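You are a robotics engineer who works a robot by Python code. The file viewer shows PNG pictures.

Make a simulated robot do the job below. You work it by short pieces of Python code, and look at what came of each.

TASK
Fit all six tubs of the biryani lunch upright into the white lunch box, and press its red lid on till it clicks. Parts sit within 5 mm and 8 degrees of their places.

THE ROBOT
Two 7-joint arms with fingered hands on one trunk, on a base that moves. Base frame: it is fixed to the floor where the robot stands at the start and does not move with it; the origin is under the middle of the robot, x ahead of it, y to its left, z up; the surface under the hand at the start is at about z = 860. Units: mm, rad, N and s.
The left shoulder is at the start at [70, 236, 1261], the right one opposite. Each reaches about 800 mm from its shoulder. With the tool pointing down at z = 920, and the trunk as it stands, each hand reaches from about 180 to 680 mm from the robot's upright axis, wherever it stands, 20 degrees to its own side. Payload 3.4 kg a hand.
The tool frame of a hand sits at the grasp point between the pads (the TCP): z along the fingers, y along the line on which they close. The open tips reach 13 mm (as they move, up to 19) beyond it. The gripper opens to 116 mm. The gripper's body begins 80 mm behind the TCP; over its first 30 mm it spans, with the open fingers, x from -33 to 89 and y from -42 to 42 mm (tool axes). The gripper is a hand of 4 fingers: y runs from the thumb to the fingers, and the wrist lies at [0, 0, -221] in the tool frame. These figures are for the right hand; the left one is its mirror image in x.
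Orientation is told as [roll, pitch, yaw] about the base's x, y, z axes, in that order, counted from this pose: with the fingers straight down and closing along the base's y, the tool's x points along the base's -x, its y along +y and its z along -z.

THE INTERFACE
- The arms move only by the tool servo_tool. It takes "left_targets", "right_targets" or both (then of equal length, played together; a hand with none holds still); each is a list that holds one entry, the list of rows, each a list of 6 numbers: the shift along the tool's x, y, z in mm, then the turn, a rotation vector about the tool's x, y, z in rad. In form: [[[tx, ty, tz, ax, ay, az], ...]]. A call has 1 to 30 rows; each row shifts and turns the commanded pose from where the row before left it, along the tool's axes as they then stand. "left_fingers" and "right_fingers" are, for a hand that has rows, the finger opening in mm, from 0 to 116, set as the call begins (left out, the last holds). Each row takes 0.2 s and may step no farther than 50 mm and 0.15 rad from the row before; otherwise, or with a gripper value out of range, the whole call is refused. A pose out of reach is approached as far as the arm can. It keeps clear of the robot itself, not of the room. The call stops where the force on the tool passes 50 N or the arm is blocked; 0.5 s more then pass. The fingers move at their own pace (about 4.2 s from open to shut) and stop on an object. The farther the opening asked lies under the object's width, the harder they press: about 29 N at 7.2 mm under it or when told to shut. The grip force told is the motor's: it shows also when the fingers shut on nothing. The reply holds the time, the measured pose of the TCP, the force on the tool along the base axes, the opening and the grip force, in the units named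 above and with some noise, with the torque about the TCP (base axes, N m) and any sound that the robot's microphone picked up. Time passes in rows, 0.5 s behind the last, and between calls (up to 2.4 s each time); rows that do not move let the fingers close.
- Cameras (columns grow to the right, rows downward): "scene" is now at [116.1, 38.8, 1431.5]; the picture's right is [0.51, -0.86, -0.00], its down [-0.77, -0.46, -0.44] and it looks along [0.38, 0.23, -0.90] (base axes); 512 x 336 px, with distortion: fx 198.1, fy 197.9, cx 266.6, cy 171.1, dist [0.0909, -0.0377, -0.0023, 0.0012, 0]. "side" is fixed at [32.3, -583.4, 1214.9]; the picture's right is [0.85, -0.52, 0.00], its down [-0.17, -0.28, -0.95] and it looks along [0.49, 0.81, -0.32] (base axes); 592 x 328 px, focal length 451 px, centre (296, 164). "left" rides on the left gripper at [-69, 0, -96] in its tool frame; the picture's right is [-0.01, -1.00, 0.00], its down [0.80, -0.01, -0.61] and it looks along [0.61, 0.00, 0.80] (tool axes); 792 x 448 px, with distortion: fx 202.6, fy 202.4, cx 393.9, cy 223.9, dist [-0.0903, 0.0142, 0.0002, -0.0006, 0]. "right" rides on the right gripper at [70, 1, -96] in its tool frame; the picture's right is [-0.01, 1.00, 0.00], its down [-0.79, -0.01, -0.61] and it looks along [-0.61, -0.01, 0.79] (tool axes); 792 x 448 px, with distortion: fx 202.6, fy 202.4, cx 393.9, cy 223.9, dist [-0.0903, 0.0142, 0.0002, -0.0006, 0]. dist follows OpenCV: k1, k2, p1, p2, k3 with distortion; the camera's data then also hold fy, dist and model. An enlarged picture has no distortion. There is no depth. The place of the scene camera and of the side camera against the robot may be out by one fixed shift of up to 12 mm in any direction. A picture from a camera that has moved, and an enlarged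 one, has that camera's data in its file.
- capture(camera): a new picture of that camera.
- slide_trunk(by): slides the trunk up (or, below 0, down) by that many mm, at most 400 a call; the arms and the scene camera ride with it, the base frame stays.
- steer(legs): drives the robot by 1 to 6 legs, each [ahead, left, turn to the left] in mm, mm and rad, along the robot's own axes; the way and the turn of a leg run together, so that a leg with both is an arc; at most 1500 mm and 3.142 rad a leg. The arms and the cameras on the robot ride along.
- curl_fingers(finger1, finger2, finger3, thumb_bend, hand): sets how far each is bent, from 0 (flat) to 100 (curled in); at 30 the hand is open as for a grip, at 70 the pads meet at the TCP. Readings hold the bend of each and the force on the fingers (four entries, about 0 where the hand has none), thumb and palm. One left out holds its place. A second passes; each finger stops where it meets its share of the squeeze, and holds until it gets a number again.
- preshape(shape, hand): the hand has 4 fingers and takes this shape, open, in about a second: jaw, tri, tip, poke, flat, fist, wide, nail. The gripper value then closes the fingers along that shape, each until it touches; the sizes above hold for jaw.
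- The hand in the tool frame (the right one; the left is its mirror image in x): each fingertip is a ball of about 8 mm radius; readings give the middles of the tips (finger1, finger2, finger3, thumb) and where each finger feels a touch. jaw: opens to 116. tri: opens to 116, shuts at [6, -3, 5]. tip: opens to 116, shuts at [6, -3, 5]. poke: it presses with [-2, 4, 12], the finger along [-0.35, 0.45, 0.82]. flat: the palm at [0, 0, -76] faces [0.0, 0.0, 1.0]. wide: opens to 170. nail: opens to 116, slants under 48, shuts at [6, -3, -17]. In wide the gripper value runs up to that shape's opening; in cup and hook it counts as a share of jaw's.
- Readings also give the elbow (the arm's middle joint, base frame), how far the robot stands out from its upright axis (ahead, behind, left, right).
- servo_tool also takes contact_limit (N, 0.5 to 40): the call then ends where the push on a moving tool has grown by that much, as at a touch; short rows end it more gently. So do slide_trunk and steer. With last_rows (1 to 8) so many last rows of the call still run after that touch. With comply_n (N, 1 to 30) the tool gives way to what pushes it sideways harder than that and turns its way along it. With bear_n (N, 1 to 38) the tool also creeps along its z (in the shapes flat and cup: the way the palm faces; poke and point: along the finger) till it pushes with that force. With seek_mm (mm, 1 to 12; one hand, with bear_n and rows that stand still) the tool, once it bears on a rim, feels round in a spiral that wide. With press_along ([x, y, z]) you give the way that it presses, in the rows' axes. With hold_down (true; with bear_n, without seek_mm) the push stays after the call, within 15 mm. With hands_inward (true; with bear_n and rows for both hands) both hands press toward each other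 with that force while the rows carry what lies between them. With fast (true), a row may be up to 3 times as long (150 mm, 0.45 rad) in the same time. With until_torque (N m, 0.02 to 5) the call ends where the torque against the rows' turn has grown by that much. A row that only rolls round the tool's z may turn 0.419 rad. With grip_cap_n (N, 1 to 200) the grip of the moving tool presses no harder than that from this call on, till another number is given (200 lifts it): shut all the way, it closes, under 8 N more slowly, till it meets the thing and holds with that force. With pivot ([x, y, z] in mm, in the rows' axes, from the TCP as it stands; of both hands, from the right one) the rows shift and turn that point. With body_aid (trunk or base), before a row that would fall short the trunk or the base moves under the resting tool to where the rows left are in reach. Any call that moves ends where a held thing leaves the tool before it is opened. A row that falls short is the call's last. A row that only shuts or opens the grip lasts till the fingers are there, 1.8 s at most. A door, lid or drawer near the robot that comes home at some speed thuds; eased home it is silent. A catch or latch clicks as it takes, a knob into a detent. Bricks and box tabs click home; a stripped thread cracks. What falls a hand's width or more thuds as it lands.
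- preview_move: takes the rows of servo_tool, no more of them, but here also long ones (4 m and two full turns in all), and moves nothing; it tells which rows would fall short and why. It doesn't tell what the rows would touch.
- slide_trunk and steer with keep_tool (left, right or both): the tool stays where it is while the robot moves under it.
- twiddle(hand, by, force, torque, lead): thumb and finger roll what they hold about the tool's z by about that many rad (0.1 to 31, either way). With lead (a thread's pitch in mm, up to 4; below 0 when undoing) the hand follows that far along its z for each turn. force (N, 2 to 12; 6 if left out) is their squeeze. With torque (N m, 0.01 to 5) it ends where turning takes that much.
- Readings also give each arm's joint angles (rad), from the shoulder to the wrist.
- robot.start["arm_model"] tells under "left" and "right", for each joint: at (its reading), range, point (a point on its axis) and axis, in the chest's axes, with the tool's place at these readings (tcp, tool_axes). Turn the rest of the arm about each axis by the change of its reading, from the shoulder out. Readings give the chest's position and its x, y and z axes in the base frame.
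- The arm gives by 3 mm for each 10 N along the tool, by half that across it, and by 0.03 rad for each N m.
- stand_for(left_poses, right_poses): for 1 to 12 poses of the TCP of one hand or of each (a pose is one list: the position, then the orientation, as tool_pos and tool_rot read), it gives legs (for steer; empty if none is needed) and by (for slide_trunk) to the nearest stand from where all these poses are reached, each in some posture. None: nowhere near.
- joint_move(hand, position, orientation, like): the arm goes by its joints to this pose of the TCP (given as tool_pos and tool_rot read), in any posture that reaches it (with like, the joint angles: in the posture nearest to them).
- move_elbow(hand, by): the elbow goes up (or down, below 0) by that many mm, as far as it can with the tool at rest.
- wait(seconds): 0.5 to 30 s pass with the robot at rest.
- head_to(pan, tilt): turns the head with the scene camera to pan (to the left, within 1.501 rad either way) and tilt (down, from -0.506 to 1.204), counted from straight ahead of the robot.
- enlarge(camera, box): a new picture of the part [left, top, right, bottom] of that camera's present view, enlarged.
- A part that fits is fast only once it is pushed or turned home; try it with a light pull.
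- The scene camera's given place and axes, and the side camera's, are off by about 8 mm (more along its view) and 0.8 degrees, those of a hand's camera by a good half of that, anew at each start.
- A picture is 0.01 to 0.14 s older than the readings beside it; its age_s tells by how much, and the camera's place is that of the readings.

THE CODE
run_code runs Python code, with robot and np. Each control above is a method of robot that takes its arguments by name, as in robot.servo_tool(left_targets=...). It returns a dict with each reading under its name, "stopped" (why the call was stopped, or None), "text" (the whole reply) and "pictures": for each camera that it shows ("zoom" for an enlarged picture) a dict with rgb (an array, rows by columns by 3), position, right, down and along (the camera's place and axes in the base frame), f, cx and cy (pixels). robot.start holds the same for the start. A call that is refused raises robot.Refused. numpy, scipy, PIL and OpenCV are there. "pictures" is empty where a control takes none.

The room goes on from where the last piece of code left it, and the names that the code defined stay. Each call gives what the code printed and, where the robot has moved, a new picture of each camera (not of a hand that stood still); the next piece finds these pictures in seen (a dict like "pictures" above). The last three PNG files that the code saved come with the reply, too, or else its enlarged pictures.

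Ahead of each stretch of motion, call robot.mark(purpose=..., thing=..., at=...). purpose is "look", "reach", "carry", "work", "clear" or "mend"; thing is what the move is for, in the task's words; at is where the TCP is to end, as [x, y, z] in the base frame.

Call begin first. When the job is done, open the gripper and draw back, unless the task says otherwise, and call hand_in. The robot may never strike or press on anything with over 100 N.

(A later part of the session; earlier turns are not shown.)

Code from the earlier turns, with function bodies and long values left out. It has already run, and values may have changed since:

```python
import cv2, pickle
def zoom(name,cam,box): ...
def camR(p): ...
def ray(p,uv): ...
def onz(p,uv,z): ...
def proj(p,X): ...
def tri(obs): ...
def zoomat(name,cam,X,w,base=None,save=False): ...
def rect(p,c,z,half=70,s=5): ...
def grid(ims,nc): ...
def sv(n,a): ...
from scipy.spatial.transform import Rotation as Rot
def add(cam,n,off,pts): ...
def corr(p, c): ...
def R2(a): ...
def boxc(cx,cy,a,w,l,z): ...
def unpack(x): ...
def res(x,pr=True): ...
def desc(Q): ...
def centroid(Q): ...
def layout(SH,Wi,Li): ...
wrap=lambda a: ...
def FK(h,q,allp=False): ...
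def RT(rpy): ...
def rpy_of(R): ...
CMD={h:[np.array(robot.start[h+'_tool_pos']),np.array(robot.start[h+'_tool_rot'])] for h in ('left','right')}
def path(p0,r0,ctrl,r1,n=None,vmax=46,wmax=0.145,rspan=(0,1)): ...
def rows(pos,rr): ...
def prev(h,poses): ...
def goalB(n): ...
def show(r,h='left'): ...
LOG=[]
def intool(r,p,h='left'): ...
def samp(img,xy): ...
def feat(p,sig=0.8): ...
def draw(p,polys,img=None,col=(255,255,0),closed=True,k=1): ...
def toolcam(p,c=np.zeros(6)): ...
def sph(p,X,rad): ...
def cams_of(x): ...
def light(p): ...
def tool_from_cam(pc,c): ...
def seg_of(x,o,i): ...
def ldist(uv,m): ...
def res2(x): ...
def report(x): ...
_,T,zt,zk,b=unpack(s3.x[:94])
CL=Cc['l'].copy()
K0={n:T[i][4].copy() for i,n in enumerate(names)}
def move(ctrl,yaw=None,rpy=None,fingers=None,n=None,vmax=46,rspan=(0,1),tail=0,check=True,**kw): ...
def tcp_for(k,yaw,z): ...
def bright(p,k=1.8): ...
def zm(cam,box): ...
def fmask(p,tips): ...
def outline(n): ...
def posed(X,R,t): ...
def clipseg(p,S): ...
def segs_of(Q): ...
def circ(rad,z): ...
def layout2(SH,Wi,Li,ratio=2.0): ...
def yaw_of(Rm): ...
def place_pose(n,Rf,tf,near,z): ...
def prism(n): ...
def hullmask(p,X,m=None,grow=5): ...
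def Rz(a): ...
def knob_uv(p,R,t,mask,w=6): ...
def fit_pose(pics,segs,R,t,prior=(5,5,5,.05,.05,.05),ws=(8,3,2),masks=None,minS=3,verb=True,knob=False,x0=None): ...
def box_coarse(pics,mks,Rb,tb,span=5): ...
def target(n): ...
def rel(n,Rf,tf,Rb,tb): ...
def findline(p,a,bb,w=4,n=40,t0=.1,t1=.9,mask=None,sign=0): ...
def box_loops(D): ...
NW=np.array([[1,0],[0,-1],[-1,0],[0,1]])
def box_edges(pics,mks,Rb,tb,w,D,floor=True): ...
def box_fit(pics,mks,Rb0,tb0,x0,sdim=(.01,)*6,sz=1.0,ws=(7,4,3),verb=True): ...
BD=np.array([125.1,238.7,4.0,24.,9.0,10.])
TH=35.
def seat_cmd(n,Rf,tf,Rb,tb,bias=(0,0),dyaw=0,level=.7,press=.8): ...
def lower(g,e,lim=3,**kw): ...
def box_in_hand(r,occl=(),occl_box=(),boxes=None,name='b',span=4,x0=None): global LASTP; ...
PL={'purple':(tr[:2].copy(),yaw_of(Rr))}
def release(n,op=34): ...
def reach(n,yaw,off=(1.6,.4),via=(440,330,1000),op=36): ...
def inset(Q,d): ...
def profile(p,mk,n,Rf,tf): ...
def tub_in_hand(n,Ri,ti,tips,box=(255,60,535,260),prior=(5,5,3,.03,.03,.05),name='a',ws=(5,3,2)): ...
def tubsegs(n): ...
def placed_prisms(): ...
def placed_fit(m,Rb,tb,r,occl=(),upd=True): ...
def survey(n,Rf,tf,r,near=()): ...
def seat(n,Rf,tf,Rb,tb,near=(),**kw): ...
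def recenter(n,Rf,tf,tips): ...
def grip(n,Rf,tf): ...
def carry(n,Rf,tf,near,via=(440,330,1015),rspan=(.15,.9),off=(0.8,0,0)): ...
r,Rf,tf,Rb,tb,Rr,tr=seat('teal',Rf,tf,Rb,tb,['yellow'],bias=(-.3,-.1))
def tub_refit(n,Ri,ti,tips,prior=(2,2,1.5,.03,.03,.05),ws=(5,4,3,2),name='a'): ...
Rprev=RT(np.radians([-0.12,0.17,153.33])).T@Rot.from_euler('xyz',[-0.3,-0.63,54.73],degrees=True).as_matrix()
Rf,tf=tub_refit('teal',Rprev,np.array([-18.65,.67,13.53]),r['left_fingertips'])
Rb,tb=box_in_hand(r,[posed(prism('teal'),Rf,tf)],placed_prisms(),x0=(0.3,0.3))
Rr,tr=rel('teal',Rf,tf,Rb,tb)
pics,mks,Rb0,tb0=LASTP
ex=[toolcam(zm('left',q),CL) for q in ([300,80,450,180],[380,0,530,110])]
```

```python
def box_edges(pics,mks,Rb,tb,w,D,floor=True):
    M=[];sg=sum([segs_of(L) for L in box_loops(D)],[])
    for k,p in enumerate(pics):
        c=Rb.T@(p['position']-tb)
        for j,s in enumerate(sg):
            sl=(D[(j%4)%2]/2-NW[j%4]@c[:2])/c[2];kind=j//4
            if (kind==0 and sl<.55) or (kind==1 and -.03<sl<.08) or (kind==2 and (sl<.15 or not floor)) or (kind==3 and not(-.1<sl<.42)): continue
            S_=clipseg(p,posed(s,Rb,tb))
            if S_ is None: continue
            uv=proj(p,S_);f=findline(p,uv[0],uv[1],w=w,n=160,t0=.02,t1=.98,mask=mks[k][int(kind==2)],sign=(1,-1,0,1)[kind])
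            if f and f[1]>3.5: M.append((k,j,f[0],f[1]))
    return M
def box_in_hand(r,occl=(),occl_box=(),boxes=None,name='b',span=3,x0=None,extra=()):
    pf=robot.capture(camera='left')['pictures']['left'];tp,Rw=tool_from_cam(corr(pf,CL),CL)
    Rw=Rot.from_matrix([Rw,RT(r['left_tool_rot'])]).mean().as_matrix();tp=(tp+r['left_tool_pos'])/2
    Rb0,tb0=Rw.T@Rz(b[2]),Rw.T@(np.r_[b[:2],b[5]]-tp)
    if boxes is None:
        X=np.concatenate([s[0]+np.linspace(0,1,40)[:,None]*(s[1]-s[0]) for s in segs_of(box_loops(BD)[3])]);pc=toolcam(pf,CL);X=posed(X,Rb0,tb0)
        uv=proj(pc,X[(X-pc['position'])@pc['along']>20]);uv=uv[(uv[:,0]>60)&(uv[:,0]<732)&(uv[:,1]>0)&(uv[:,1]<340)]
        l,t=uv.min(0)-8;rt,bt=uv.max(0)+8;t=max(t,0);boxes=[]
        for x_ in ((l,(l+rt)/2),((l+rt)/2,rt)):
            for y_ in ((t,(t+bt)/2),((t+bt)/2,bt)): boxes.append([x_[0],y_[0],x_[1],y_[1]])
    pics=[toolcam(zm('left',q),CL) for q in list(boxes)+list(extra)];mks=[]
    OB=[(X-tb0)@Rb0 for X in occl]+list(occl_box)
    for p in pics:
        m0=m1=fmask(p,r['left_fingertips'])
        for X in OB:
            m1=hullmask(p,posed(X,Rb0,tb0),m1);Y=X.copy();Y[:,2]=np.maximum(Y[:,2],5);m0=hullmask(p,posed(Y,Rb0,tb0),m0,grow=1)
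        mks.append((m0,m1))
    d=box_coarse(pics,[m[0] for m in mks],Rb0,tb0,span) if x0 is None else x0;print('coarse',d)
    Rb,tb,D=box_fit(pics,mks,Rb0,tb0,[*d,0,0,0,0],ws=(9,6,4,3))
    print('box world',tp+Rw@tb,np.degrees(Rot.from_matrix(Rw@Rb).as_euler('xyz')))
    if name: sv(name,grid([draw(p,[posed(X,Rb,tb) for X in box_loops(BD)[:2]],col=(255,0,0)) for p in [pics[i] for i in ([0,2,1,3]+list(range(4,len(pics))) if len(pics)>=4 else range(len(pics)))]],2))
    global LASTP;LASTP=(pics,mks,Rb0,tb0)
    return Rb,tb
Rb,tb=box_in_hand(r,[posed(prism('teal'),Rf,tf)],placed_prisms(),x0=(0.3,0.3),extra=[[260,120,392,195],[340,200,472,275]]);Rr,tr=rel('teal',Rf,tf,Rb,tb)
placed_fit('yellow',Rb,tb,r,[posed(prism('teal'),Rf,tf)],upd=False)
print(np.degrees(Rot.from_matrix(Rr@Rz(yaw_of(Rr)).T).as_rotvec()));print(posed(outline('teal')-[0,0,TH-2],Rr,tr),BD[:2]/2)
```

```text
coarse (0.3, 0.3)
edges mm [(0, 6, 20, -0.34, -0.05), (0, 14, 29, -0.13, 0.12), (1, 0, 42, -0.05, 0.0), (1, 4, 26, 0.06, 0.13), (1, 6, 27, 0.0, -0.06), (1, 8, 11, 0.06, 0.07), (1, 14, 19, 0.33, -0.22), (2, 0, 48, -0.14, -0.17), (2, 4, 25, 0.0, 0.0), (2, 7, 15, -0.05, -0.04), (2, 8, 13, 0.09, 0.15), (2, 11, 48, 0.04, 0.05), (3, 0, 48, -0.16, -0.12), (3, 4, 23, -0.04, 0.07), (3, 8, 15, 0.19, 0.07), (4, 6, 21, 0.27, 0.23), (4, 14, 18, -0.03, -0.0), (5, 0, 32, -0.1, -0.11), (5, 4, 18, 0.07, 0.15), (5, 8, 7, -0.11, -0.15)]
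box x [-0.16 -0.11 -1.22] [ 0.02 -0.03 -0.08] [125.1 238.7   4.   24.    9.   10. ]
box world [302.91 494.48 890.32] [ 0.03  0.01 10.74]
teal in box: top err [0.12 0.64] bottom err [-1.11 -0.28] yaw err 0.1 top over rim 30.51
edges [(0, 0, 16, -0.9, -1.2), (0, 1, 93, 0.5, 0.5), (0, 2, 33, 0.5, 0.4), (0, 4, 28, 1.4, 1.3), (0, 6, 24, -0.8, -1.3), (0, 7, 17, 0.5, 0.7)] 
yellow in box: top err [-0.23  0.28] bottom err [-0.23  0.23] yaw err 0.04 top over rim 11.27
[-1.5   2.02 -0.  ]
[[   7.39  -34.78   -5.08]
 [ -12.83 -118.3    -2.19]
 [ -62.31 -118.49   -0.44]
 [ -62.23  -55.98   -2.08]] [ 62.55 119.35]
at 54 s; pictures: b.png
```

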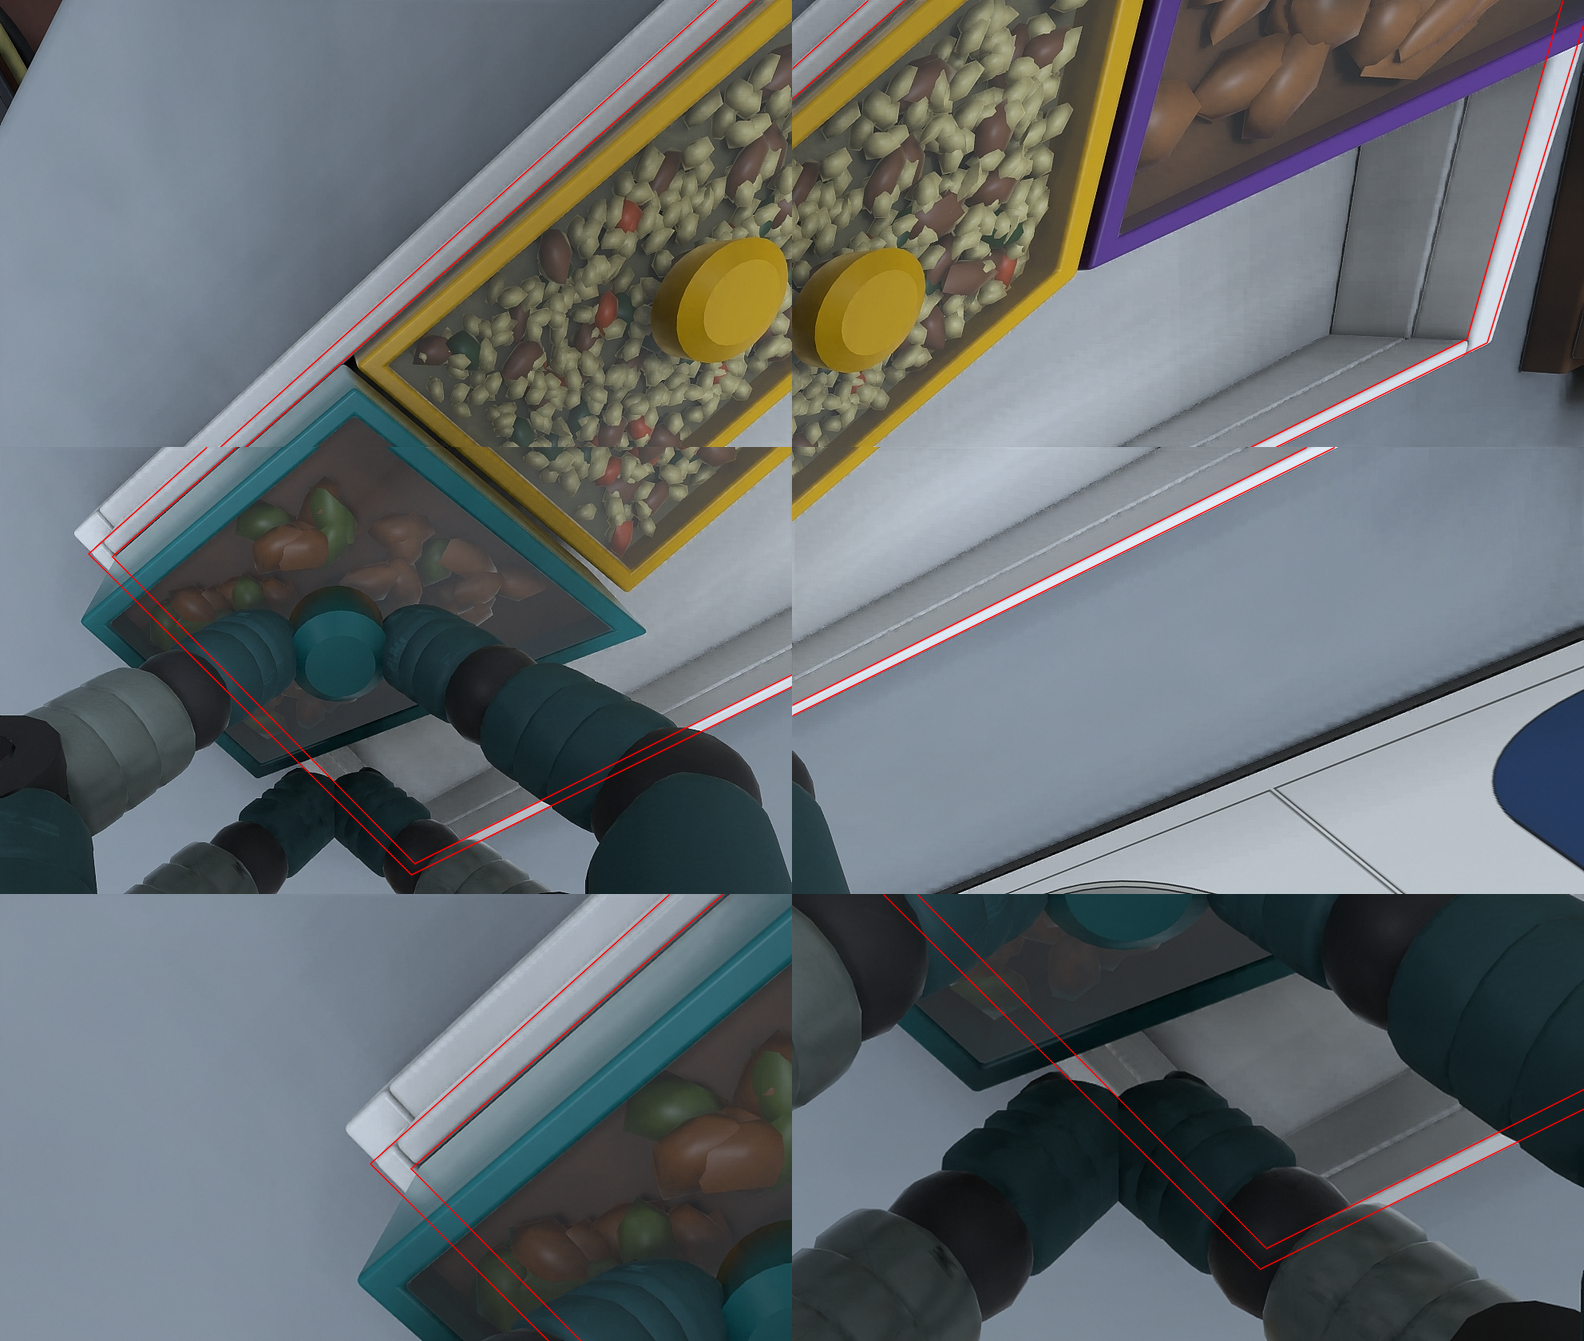

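```python
CMD['left']=[np.array([306.19,401.4,934.3]),np.radians([0.41,-0.33,153.96])]
def move(ctrl,yaw=None,rpy=None,fingers=None,n=None,vmax=46,rspan=(0,1),tail=0,check=True,**kw):
    r1=np.array(rpy,float) if rpy is not None else (CMD['left'][1] if yaw is None else np.array([0,0,np.radians(yaw)]))
    pos,rr=path(*CMD['left'],ctrl,r1,n=n,vmax=vmax,rspan=rspan);rw=rows(pos,rr)+[[0.]*6]*tail
    assert len(rw)<=30,len(rw)
    if check:
        t=robot.preview_move(left_targets=[rw])['text'];assert t.startswith('every row'),t
    if fingers is not None: kw['left_fingers']=fingers
    r=robot.servo_tool(left_targets=[rw],**kw)
    if r['stopped']:
        u=np.linspace(0,len(pos)-1,2000);I=lambda A:np.array([np.interp(u,np.arange(len(pos)),A[:,i]) for i in range(3)]).T
        j=np.linalg.norm(I(pos)-r['left_tool_pos'],axis=1).argmin();CMD['left']=[I(pos)[j],I(rr)[j]]
    else: CMD['left']=[pos[-1],rr[-1]]
    LOG.append((CMD['left'],r));print('rows',len(rw),'aim',pos[-1],np.degrees(rr[-1]));show(r);return r
def survey(n,Rf,tf,r,near=()):
    Rf,tf=tub_refit(n,Rf,tf,r['left_fingertips'],prior=(2,2,1,.02,.02,.05),ws=(6,4,3,2))
    oc=[posed(prism(n),Rf,tf)];Rb,tb=box_in_hand(r,oc,placed_prisms(),x0=(0,0));Rr,tr=rel(n,Rf,tf,Rb,tb);print('tilt',np.degrees(Rot.from_matrix(Rr@Rz(yaw_of(Rr)).T).as_rotvec()))
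    ims=[i for i in [placed_fit(m,Rb,tb,r,oc,upd=False) for m in near] if i is not None]
    if ims: sv('c',grid(ims,min(2,len(ims))))
    return Rf,tf,Rb,tb,Rr,tr
b[5]=889.6
g,e=seat_cmd('teal',Rf,tf,Rb,tb,bias=(0,0.1),level=.75,press=.6);print(g-CMD['left'][0],np.degrees(e))
robot.mark(purpose='carry',thing='teal tub',at=g.tolist())
z0=CMD['left'][0][2]
r=move([[g[0],g[1],z0-7],g],rpy=e,n=7,rspan=(0,.7),contact_limit=4)
Rf,tf,Rb,tb,Rr,tr=survey('teal',Rf,tf,r,['yellow'])
```

```text
[ -0.15  -0.71 -19.93] [ -1.4    0.2  153.85]
rows 7 aim [306.04 400.69 914.37] [ -1.4    0.2  153.85]
stopped: None
t 55.5
left_tool_pos [305.7, 398.9, 914.6]
left_tool_rot [-0.019, 0.004, 2.685]
left_wrist_force [-0.3, 1.1, 2.3]
left_wrist_torque [0.05, 0.03, -0.01]
left_gripper_width 9.6
left_grasp_force 12.2
left_finger forces [11.2, 0.0, 0.1, 0.0, 12.3, 0.1]
left_fingertips [[-19.0, 13.2, 2.9], [18.9, 6.0, 3.4], [18.8, -5.3, 4.2], [-19.4, -14.2, 3.6]]
left_joint angles [1.084, 1.749, -1.574, 2.229, -1.836, 1.136, 1.655]
left_elbow [53.5, 508.9, 1270.7]
chest position [1.1, 0.5, 1260.3]
> left joints allow a turn about the tool's z of: [4.538, -1.222]
edges [(0, 0, 45, -0.2, 0.3), (0, 1, 46, -0.1, 0.3), (0, 2, 13, -0.5, -0.4), (0, 3, 17, -0.0, -0.7), (0, 6, 17, 0.3, -0.1), (0, 7, 17, 0.7, 0.8)] [-0.82 -0.16]
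tub in tool [-18.91   0.38  13.6 ] change [-0.04  0.13 -0.1 ] [ 0.92 -0.43 -0.18]
coarse (0, 0)
edges mm [(0, 6, 19, -0.0, -0.09), (1, 0, 35, -0.13, -0.13), (1, 4, 26, 0.06, 0.13), (1, 6, 28, 0.05, 0.06), (1, 8, 13, 0.29, 0.07), (2, 0, 49, -0.22, -0.22), (2, 4, 24, -0.0, -0.0), (2, 6, 18, -0.05, 0.09), (2, 8, 20, 0.08, 0.15), (2, 11, 48, -0.01, 0.01), (3, 0, 46, -0.24, -0.13), (3, 4, 22, -0.0, -0.0), (3, 8, 17, 0.14, 0.21)]
box x [-0.11  0.74 -0.14] [ 0.04 -0.13 -0.25] [125.1 238.7   4.   24.    9.   10. ]
box world [302.58 493.68 889.73] [ 0.11  0.08 10.92]
teal in box: top err [0.03 0.19] bottom err [-0.36  0.41] yaw err 0.12 top over rim 11.83
tilt [0.37 0.64 0.  ]
edges [(0, 0, 14, -1.2, -1.3), (0, 1, 94, 0.8, 0.7), (0, 2, 33, 1.0, 0.8), (0, 4, 27, 1.3, 1.7), (0, 5, 16, -0.7, -0.8), (0, 6, 23, -0.5, -1.2)] 
yellow in box: top err [-0.19  0.56] bottom err [-0.19  0.55] yaw err 0.02 top over rim 11.41
at 56 s; pictures: scene, left, side, a.png, b.png, c.png
```

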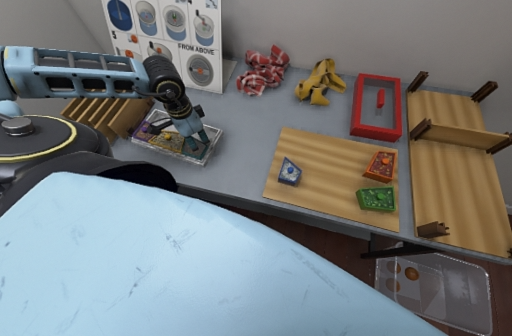

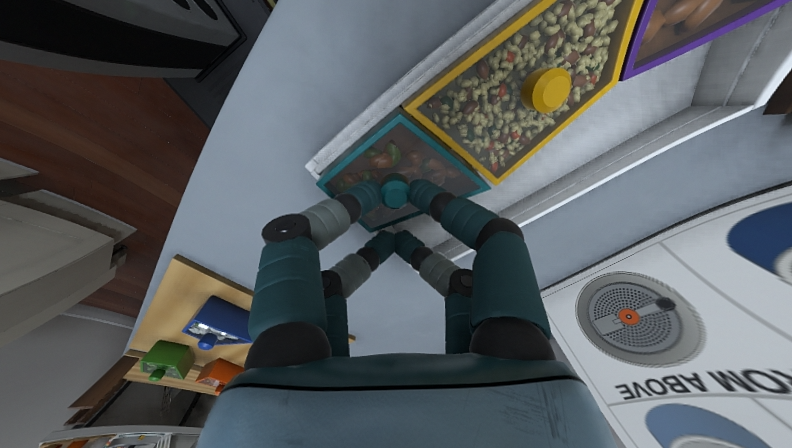

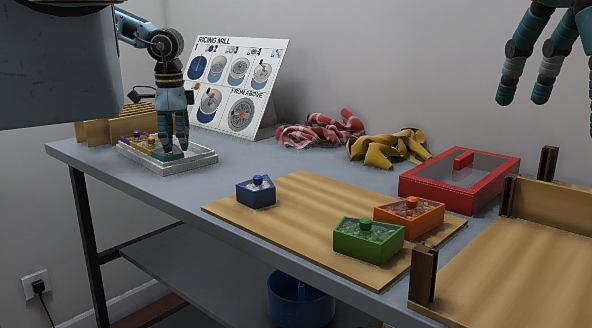

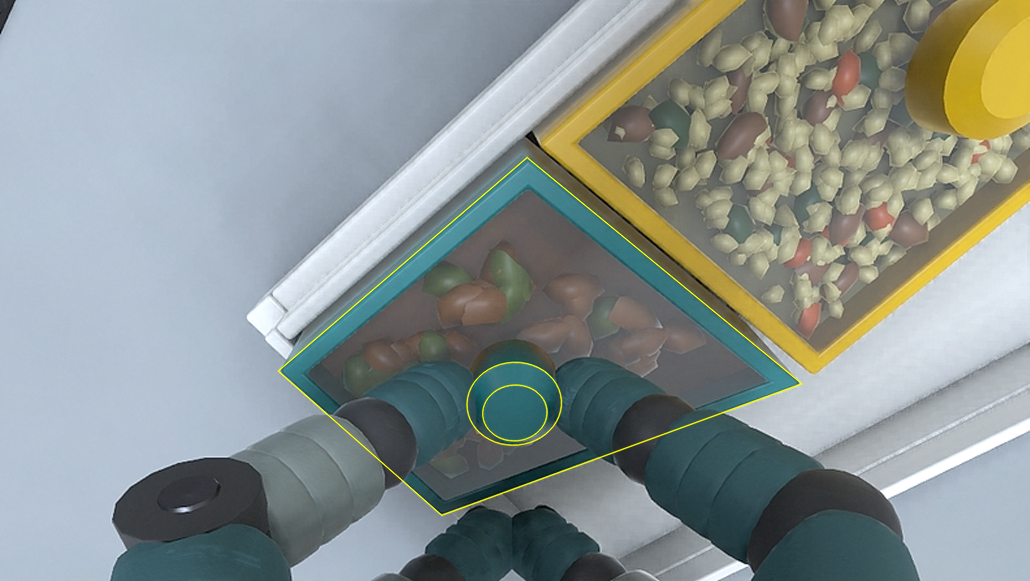

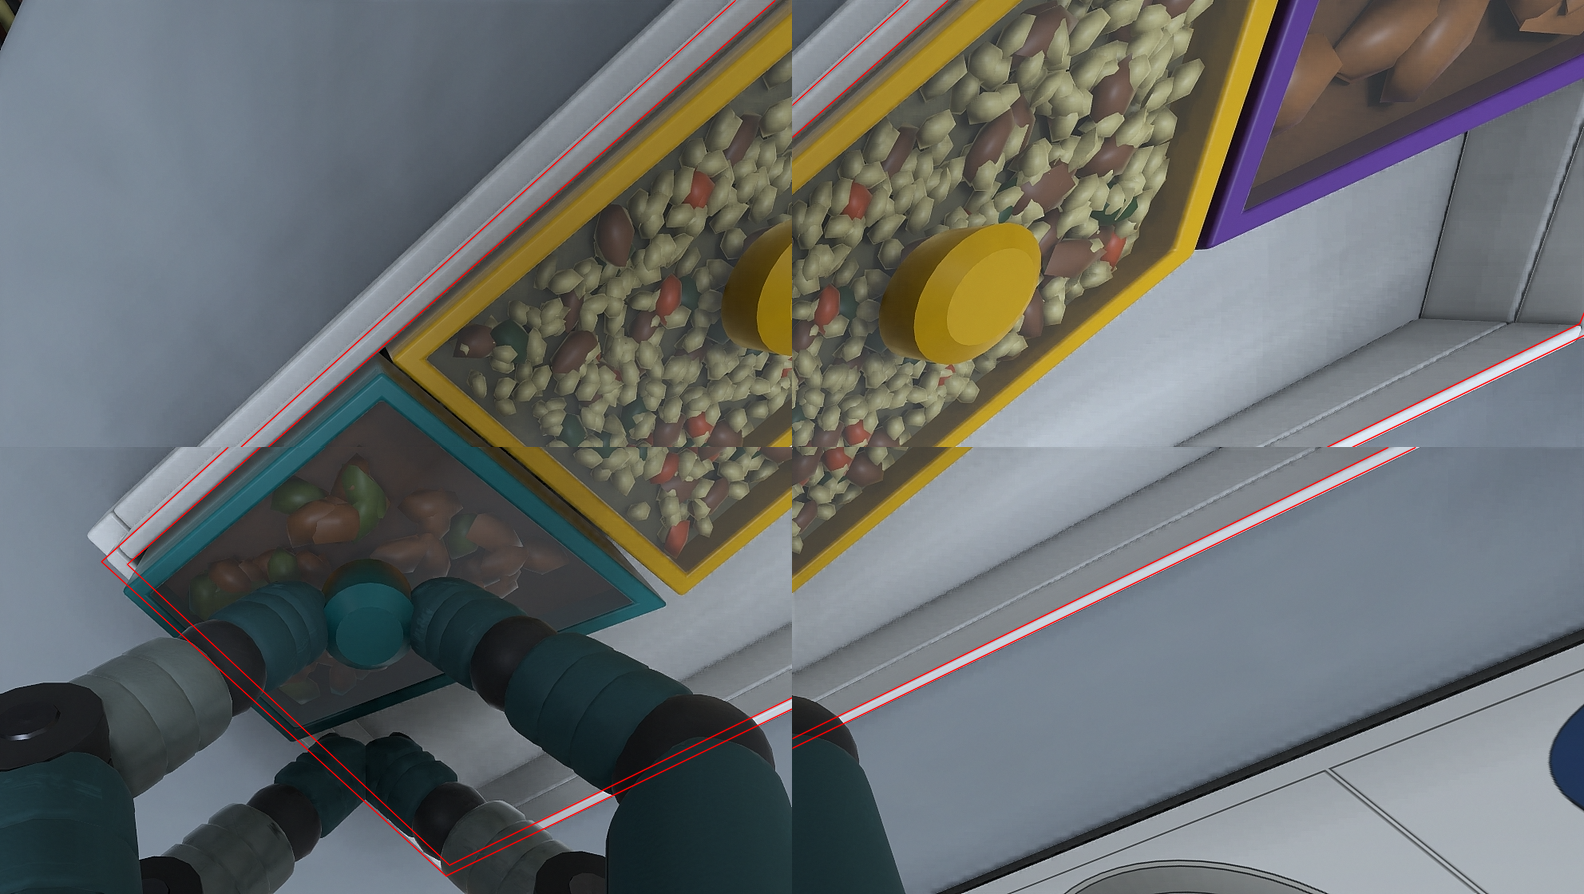

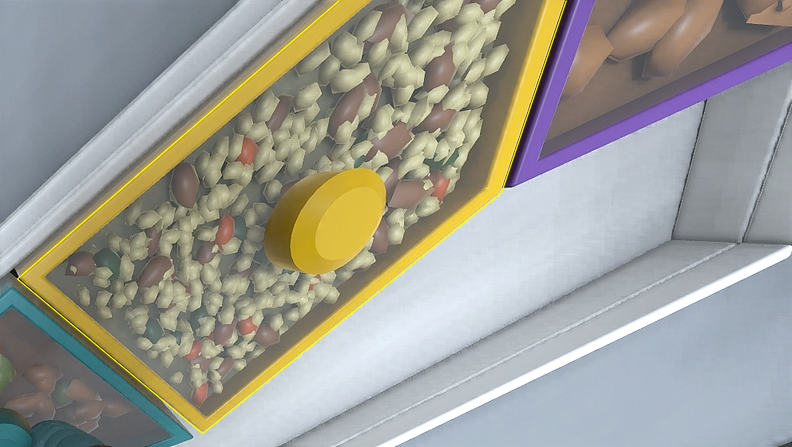

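```python
def release(n,op=30):
    up=[.2,.3,.3,.4,.4];g=CMD['left'][0]+RT(CMD['left'][1])@np.array([0,0,-sum(up)])
    robot.mark(purpose='clear',thing=n+' tub',at=g.tolist())
    r=robot.servo_tool(left_targets=[[[0.,0.,-u,0.,0.,0.] for u in up]],left_fingers=op);CMD['left']=[g,CMD['left'][1]]
    print('released',r['t'],r['left_gripper_width'],r['left_finger forces'],r['left_fingertips']);return r
def let_go(n,Rf,tf,near=()):
    r=release(n);assert r['left_gripper_width']>24
    Rf,tf,Rb,tb,Rr,tr=survey(n,Rf,tf+[0,0,1.3],r,near);assert np.abs(tr[:2]-target(n)[0]).max()<1.6 and tr[2]<12.5
    PL[n]=(tr[:2].copy(),yaw_of(Rr));return r,Rb,tb
print(prev('left',[(306,401,980,150),(420,170,1000,120),(*tcp_for(K0['green'],95,980),95),(*tcp_for(K0['green'],95,916),95),(*tcp_for(K0['green'],95,1000),95)]))
r,Rb,tb=let_go('teal',Rf,tf,['yellow'])
```

```text
every row is in reach
left fingertips at the last pose, as now bent (base frame): [[399.0, -135.0, 997.0], [410.0, -172.0, 996.0], [421.0, -171.0, 996.0], [427.0, -132.0, 996.0]]
released 57.3 31.6 [0.0, 0.0, 0.1, 0.0, 0.0, 0.0] [[-19.0, 23.9, 4.4], [18.7, 24.0, 4.4], [18.9, -23.0, 3.7], [-18.9, -22.9, 4.1]]
edges [(0, 0, 28, 0.3, 0.7), (0, 1, 42, 0.1, 0.3), (0, 2, 16, -0.2, -0.2), (0, 3, 17, 0.1, -1.0), (0, 4, 25, -1.0, -0.5), (0, 5, 17, -0.4, -0.2), (0, 6, 18, -0.2, -0.2), (0, 7, 17, 0.8, 0.7)] [-0.94  0.12]
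tub in tool [-19.03   0.5   13.97] change [-0.13  0.12 -0.93] [0.59 1.02 0.1 ]
coarse (0, 0)
edges mm [(0, 6, 19, -0.42, -0.04), (1, 0, 35, -0.18, -0.12), (1, 4, 29, 0.01, 0.08), (1, 5, 19, 0.01, -0.06), (1, 6, 28, 0.12, 0.19), (1, 8, 14, 0.24, 0.01), (1, 9, 9, 0.08, 0.16), (2, 0, 47, -0.25, -0.25), (2, 4, 23, -0.07, -0.04), (2, 6, 17, -0.15, 0.01), (2, 8, 18, 0.08, 0.16), (2, 11, 45, 0.17, 0.21), (3, 0, 46, -0.27, -0.18), (3, 4, 22, -0.08, 0.01), (3, 8, 18, 0.14, 0.15)]
box x [-0.43 -0.1  -0.28] [ 0.02 -0.02 -0.15] [125.1 238.7   4.   24.    9.   10. ]
box world [302.66 494.57 889.88] [ 0.02  0.   10.81]
teal in box: top err [-0.52 -0.71] bottom err [-0.26 -0.53] yaw err 0.13 top over rim 11.59
tilt [ 0.3  -0.43  0.  ]
edges [(0, 0, 14, -0.9, -1.5), (0, 1, 95, 1.1, 1.1), (0, 2, 34, 0.6, 0.4), (0, 4, 27, 1.6, 1.5), (0, 5, 16, -0.2, -0.5), (0, 6, 23, -1.1, -1.3), (0, 7, 19, 0.5, 0.6)] 
yellow in box: top err [-0.14  0.25] bottom err [-0.14  0.18] yaw err 0.0 top over rim 11.25
at 57 s; pictures: scene, left, side, a.png, b.png, c.png
```

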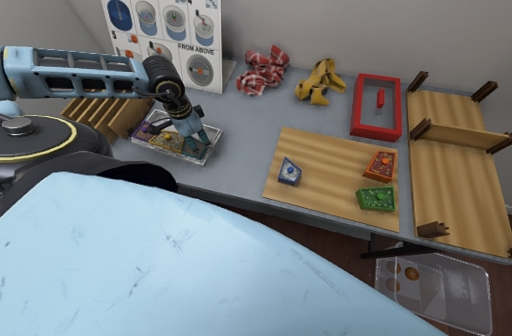

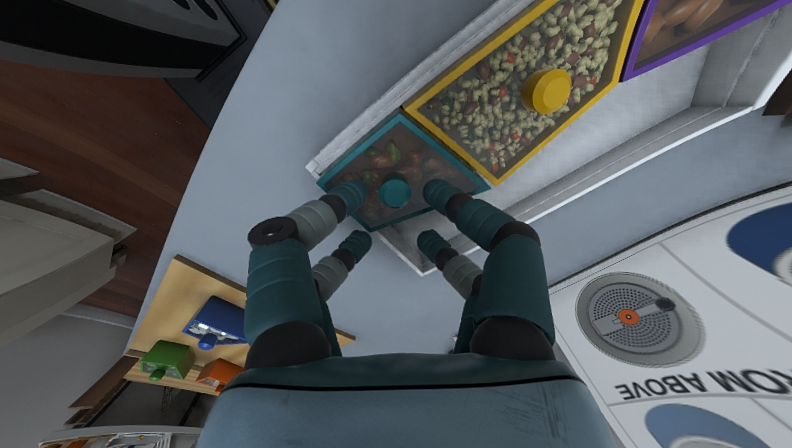

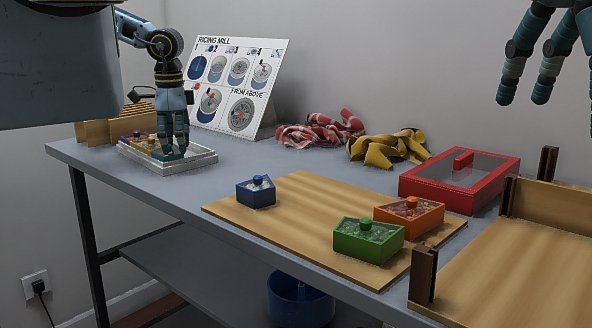

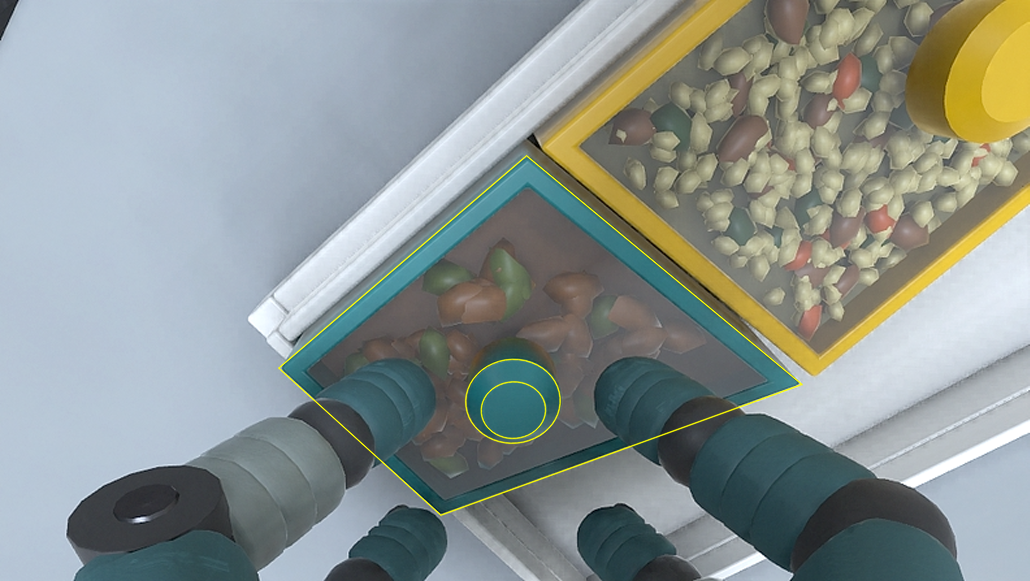

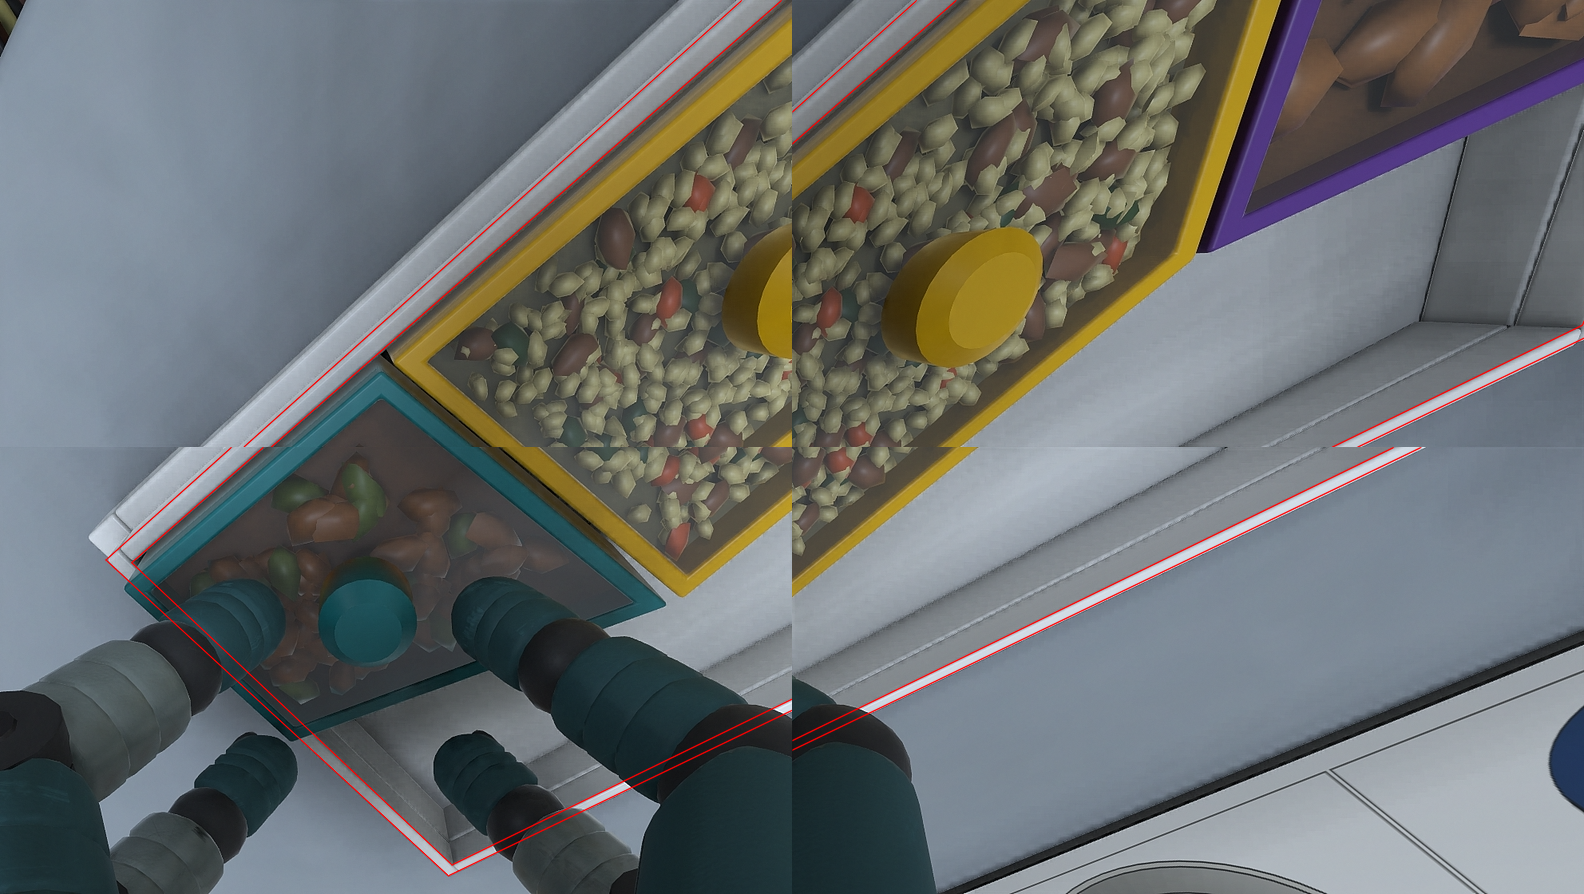

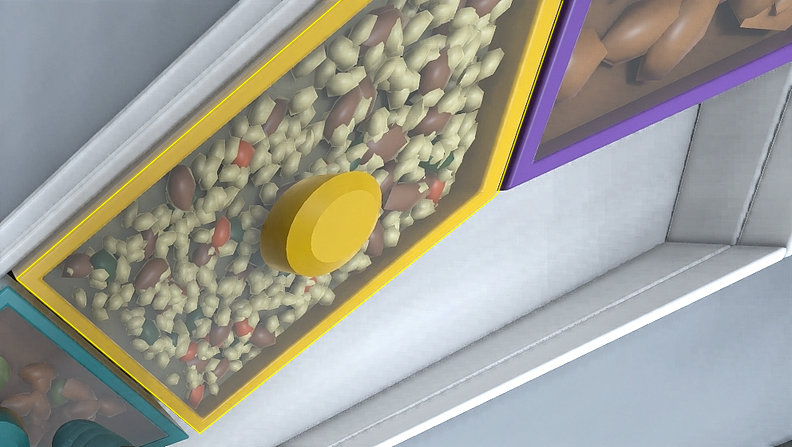

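```python
PL['yellow']=(target('yellow')[0]+[-.25,.2],target('yellow')[1]);b[:3]=(302.8,494.5,np.radians(10.75))
def reach(n,yaw,off=(1.6,.4),via=(440,330,1000),op=36):
    g=tcp_for(K0[n],yaw,922.5)+[*off,0];c0=CMD['left'][0]
    robot.mark(purpose='reach',thing=n+' tub',at=g.tolist())
    vs=list(via) if np.ndim(via)==2 else [via]
    r=move([c0+[0,0,30],c0+[0,0,65],*vs,g+[0,0,60],g+[0,0,25],g],yaw=yaw,rspan=(.15,.88),fingers=op,tail=2)
    return (r,*at_knob(n,r))
def at_knob(n,r):
    pf=robot.capture(camera='left')['pictures']['left'];tp,Rw=tool_from_cam(corr(pf,CL),CL);tp=(tp+r['left_tool_pos'])/2
    Rf,tf=tub_in_hand(n,Rw.T,Rw.T@(np.r_[K0[n],zt+.5]-tp),r['left_fingertips'],box=(240,60,550,270),prior=(5,5,3,.003,.003,.03))
    return recenter(n,Rf,tf,r['left_fingertips'])
r,Rf,tf=reach('green',92,off=(1.2,.6),via=(410,170,1000))
```

```text
rows 23 aim [ 417.59 -150.63  922.5 ] [ 0.  0. 92.]
stopped: None
t 62.7
left_tool_pos [416.0, -152.0, 922.5]
left_tool_rot [0.0, -0.003, 1.607]
left_wrist_force [-0.4, -0.8, -0.3]
left_wrist_torque [-0.01, -0.02, -0.01]
left_gripper_width 37.1
left_grasp_force 0.1
left_finger forces [0.0, 0.0, 0.0, 0.1, 0.1, 0.0]
left_fingertips [[-19.7, 26.6, 4.1], [18.9, 26.5, 5.1], [18.6, -25.7, 4.6], [-19.0, -25.4, 4.1]]
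left_joint angles [1.265, -0.271, -1.597, 1.04, -1.854, 1.473, 1.365]
left_elbow [313.7, 135.0, 1183.2]
chest position [3.9, -2.6, 1260.4]
> left joints allow a turn about the tool's z of: [4.363, -1.745]
edges [(0, 0, 21, 1.6, 1.8), (0, 1, 30, 0.3, 1.3), (0, 2, 19, -0.7, 0.0), (0, 3, 12, 0.1, 0.1), (0, 4, 10, -1.4, -1.2), (0, 5, 15, 0.5, -0.5), (0, 6, 18, 0.5, -0.7), (0, 7, 9, -0.4, 0.3)] [ 0.13 -2.18]
tool by camera [ 413.45 -152.54  922.71] [ 0.04 -0.24 92.18] 
tub in tool [-20.54  -1.9   17.3 ] world [ 414.55 -131.87  905.49] [ 0.09 -0.04  0.23] change [-0.64 -0.13 -1.15] [ 0.04 -0.09 -0.23]
edges [(0, 0, 21, 0.4, 0.2), (0, 1, 30, -0.2, 0.3), (0, 2, 20, -0.2, 0.4), (0, 3, 12, -0.2, 0.1), (0, 5, 14, -0.1, -1.2), (0, 6, 17, 1.1, -0.6), (0, 7, 9, -0.4, -0.1)] 
knob offset [ 0.15 -1.27]
in tool [-19.28  -1.92  18.11]
at 63 s; pictures: scene, left, side, a.png, k.png
```

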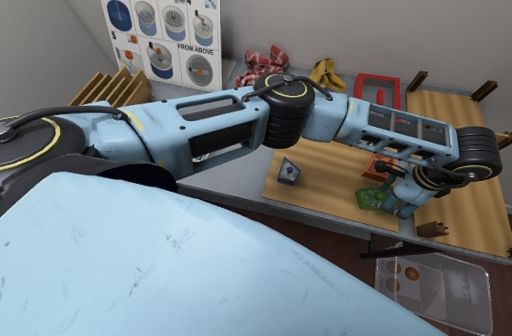

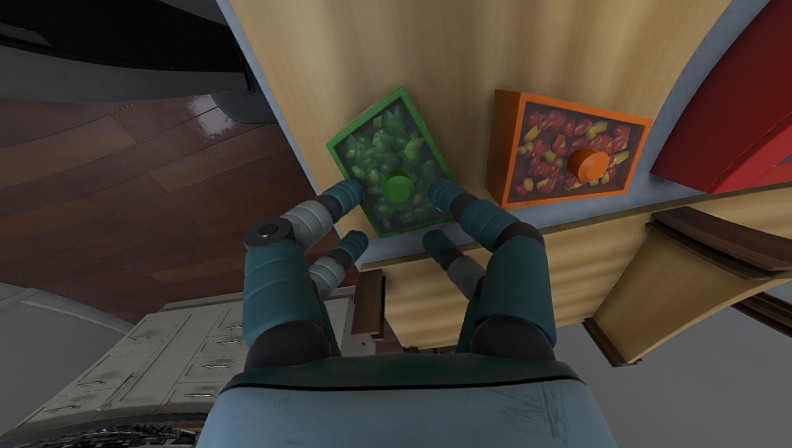

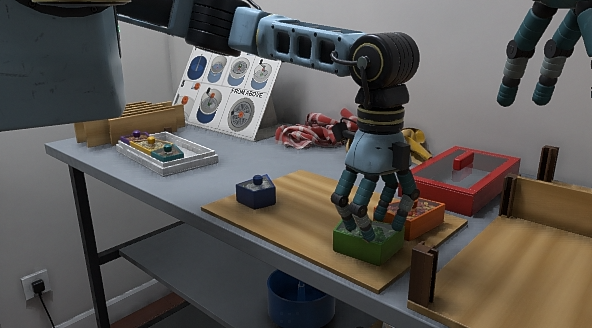

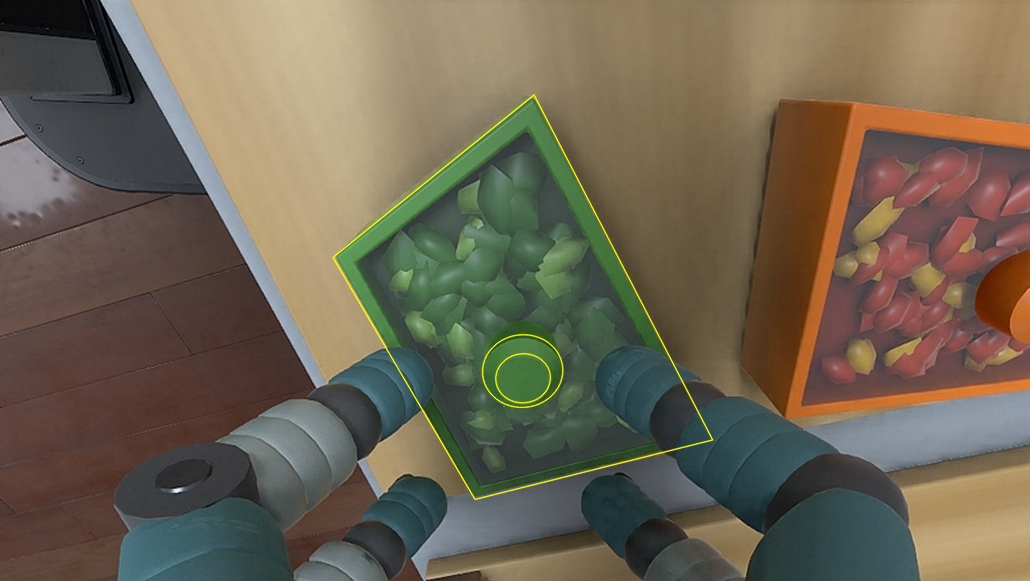

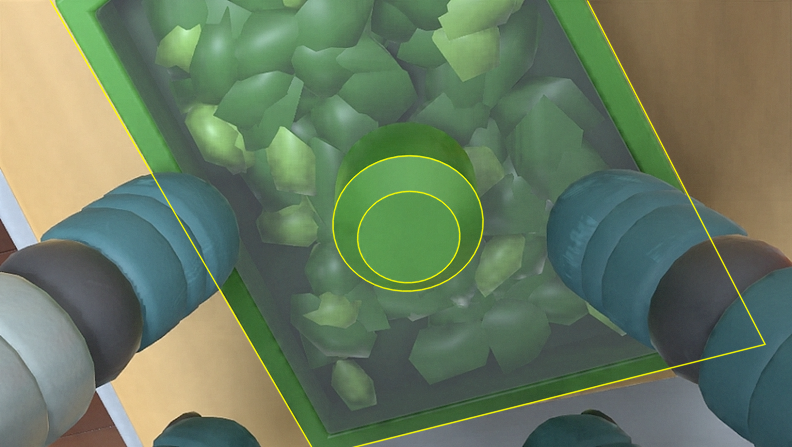

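```python
def grip(n,Rf,tf):
    d=tf-np.array([-19,0.2,14.7]);g=CMD['left'][0]+RT(CMD['left'][1])@d
    robot.mark(purpose='reach',thing=n+' tub',at=g.tolist())
    r=move([g],n=1,tail=6,fingers=0,grip_cap_n=12)
    return (r,*tub_refit(n,Rf,tf-d,r['left_fingertips'],prior=(3,3,2,.008,.008,.05),ws=(7,5,3,2),name='k'))
def held_ok(r,tf): return min(r['left_finger forces'][0],r['left_finger forces'][4])>7 and abs(tf[0]+19)<2 and abs(tf[1])<2 and tf[2]<15.6
r,Rf,tf=grip('green',Rf,tf);assert held_ok(r,tf)
r=carry('green',Rf,tf,67,via=(430,230,1015),off=(1.0,.5,-2))
Rf,tf,Rb,tb,Rr,tr=survey('green',Rf,tf,r,['purple','yellow'])
```

```text
rows 7 aim [ 419.7  -150.27  919.09] [ 0.  0. 92.]
stopped: None
t 64.7
left_tool_pos [418.7, -151.2, 918.7]
left_tool_rot [0.0, -0.003, 1.607]
left_wrist_force [0.5, 0.4, 0.5]
left_wrist_torque [0.03, -0.02, -0.01]
left_gripper_width 9.0
left_grasp_force 0.1
left_finger forces [3.2, 0.1, 0.1, 0.0, 3.5, 0.0]
left_fingertips [[-19.3, 14.9, 5.6], [19.0, 3.9, 4.1], [19.2, -8.1, 3.0], [-19.5, -15.1, 5.4]]
left_joint angles [1.262, -0.271, -1.6, 1.03, -1.855, 1.466, 1.356]
left_elbow [312.7, 136.1, 1184.5]
chest position [3.9, -2.6, 1260.4]
> left joints allow a turn about the tool's z of: [4.363, -1.745]
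edges [(0, 0, 21, 0.1, 0.5), (0, 1, 37, 0.0, 0.9), (0, 2, 21, -0.4, 0.5), (0, 3, 12, -1.0, -0.8), (0, 4, 9, -0.4, -0.5), (0, 5, 18, 0.1, -1.6), (0, 6, 17, 0.4, -0.5), (0, 7, 9, 1.5, 0.9)] [-0.1   0.36]
tub in tool [-17.95  -0.18  14.97] change [ 1.05 -0.38  0.27] [-0.02  0.24 -0.03]
Traceback (most recent call last):
  File "code44", line 8, in <module>
    r,Rf,tf=grip('green',Rf,tf);assert held_ok(r,tf)
                                       ~~~~~~~^^^^^^
AssertionError
at 65 s; pictures: scene, left, side, k.png
```

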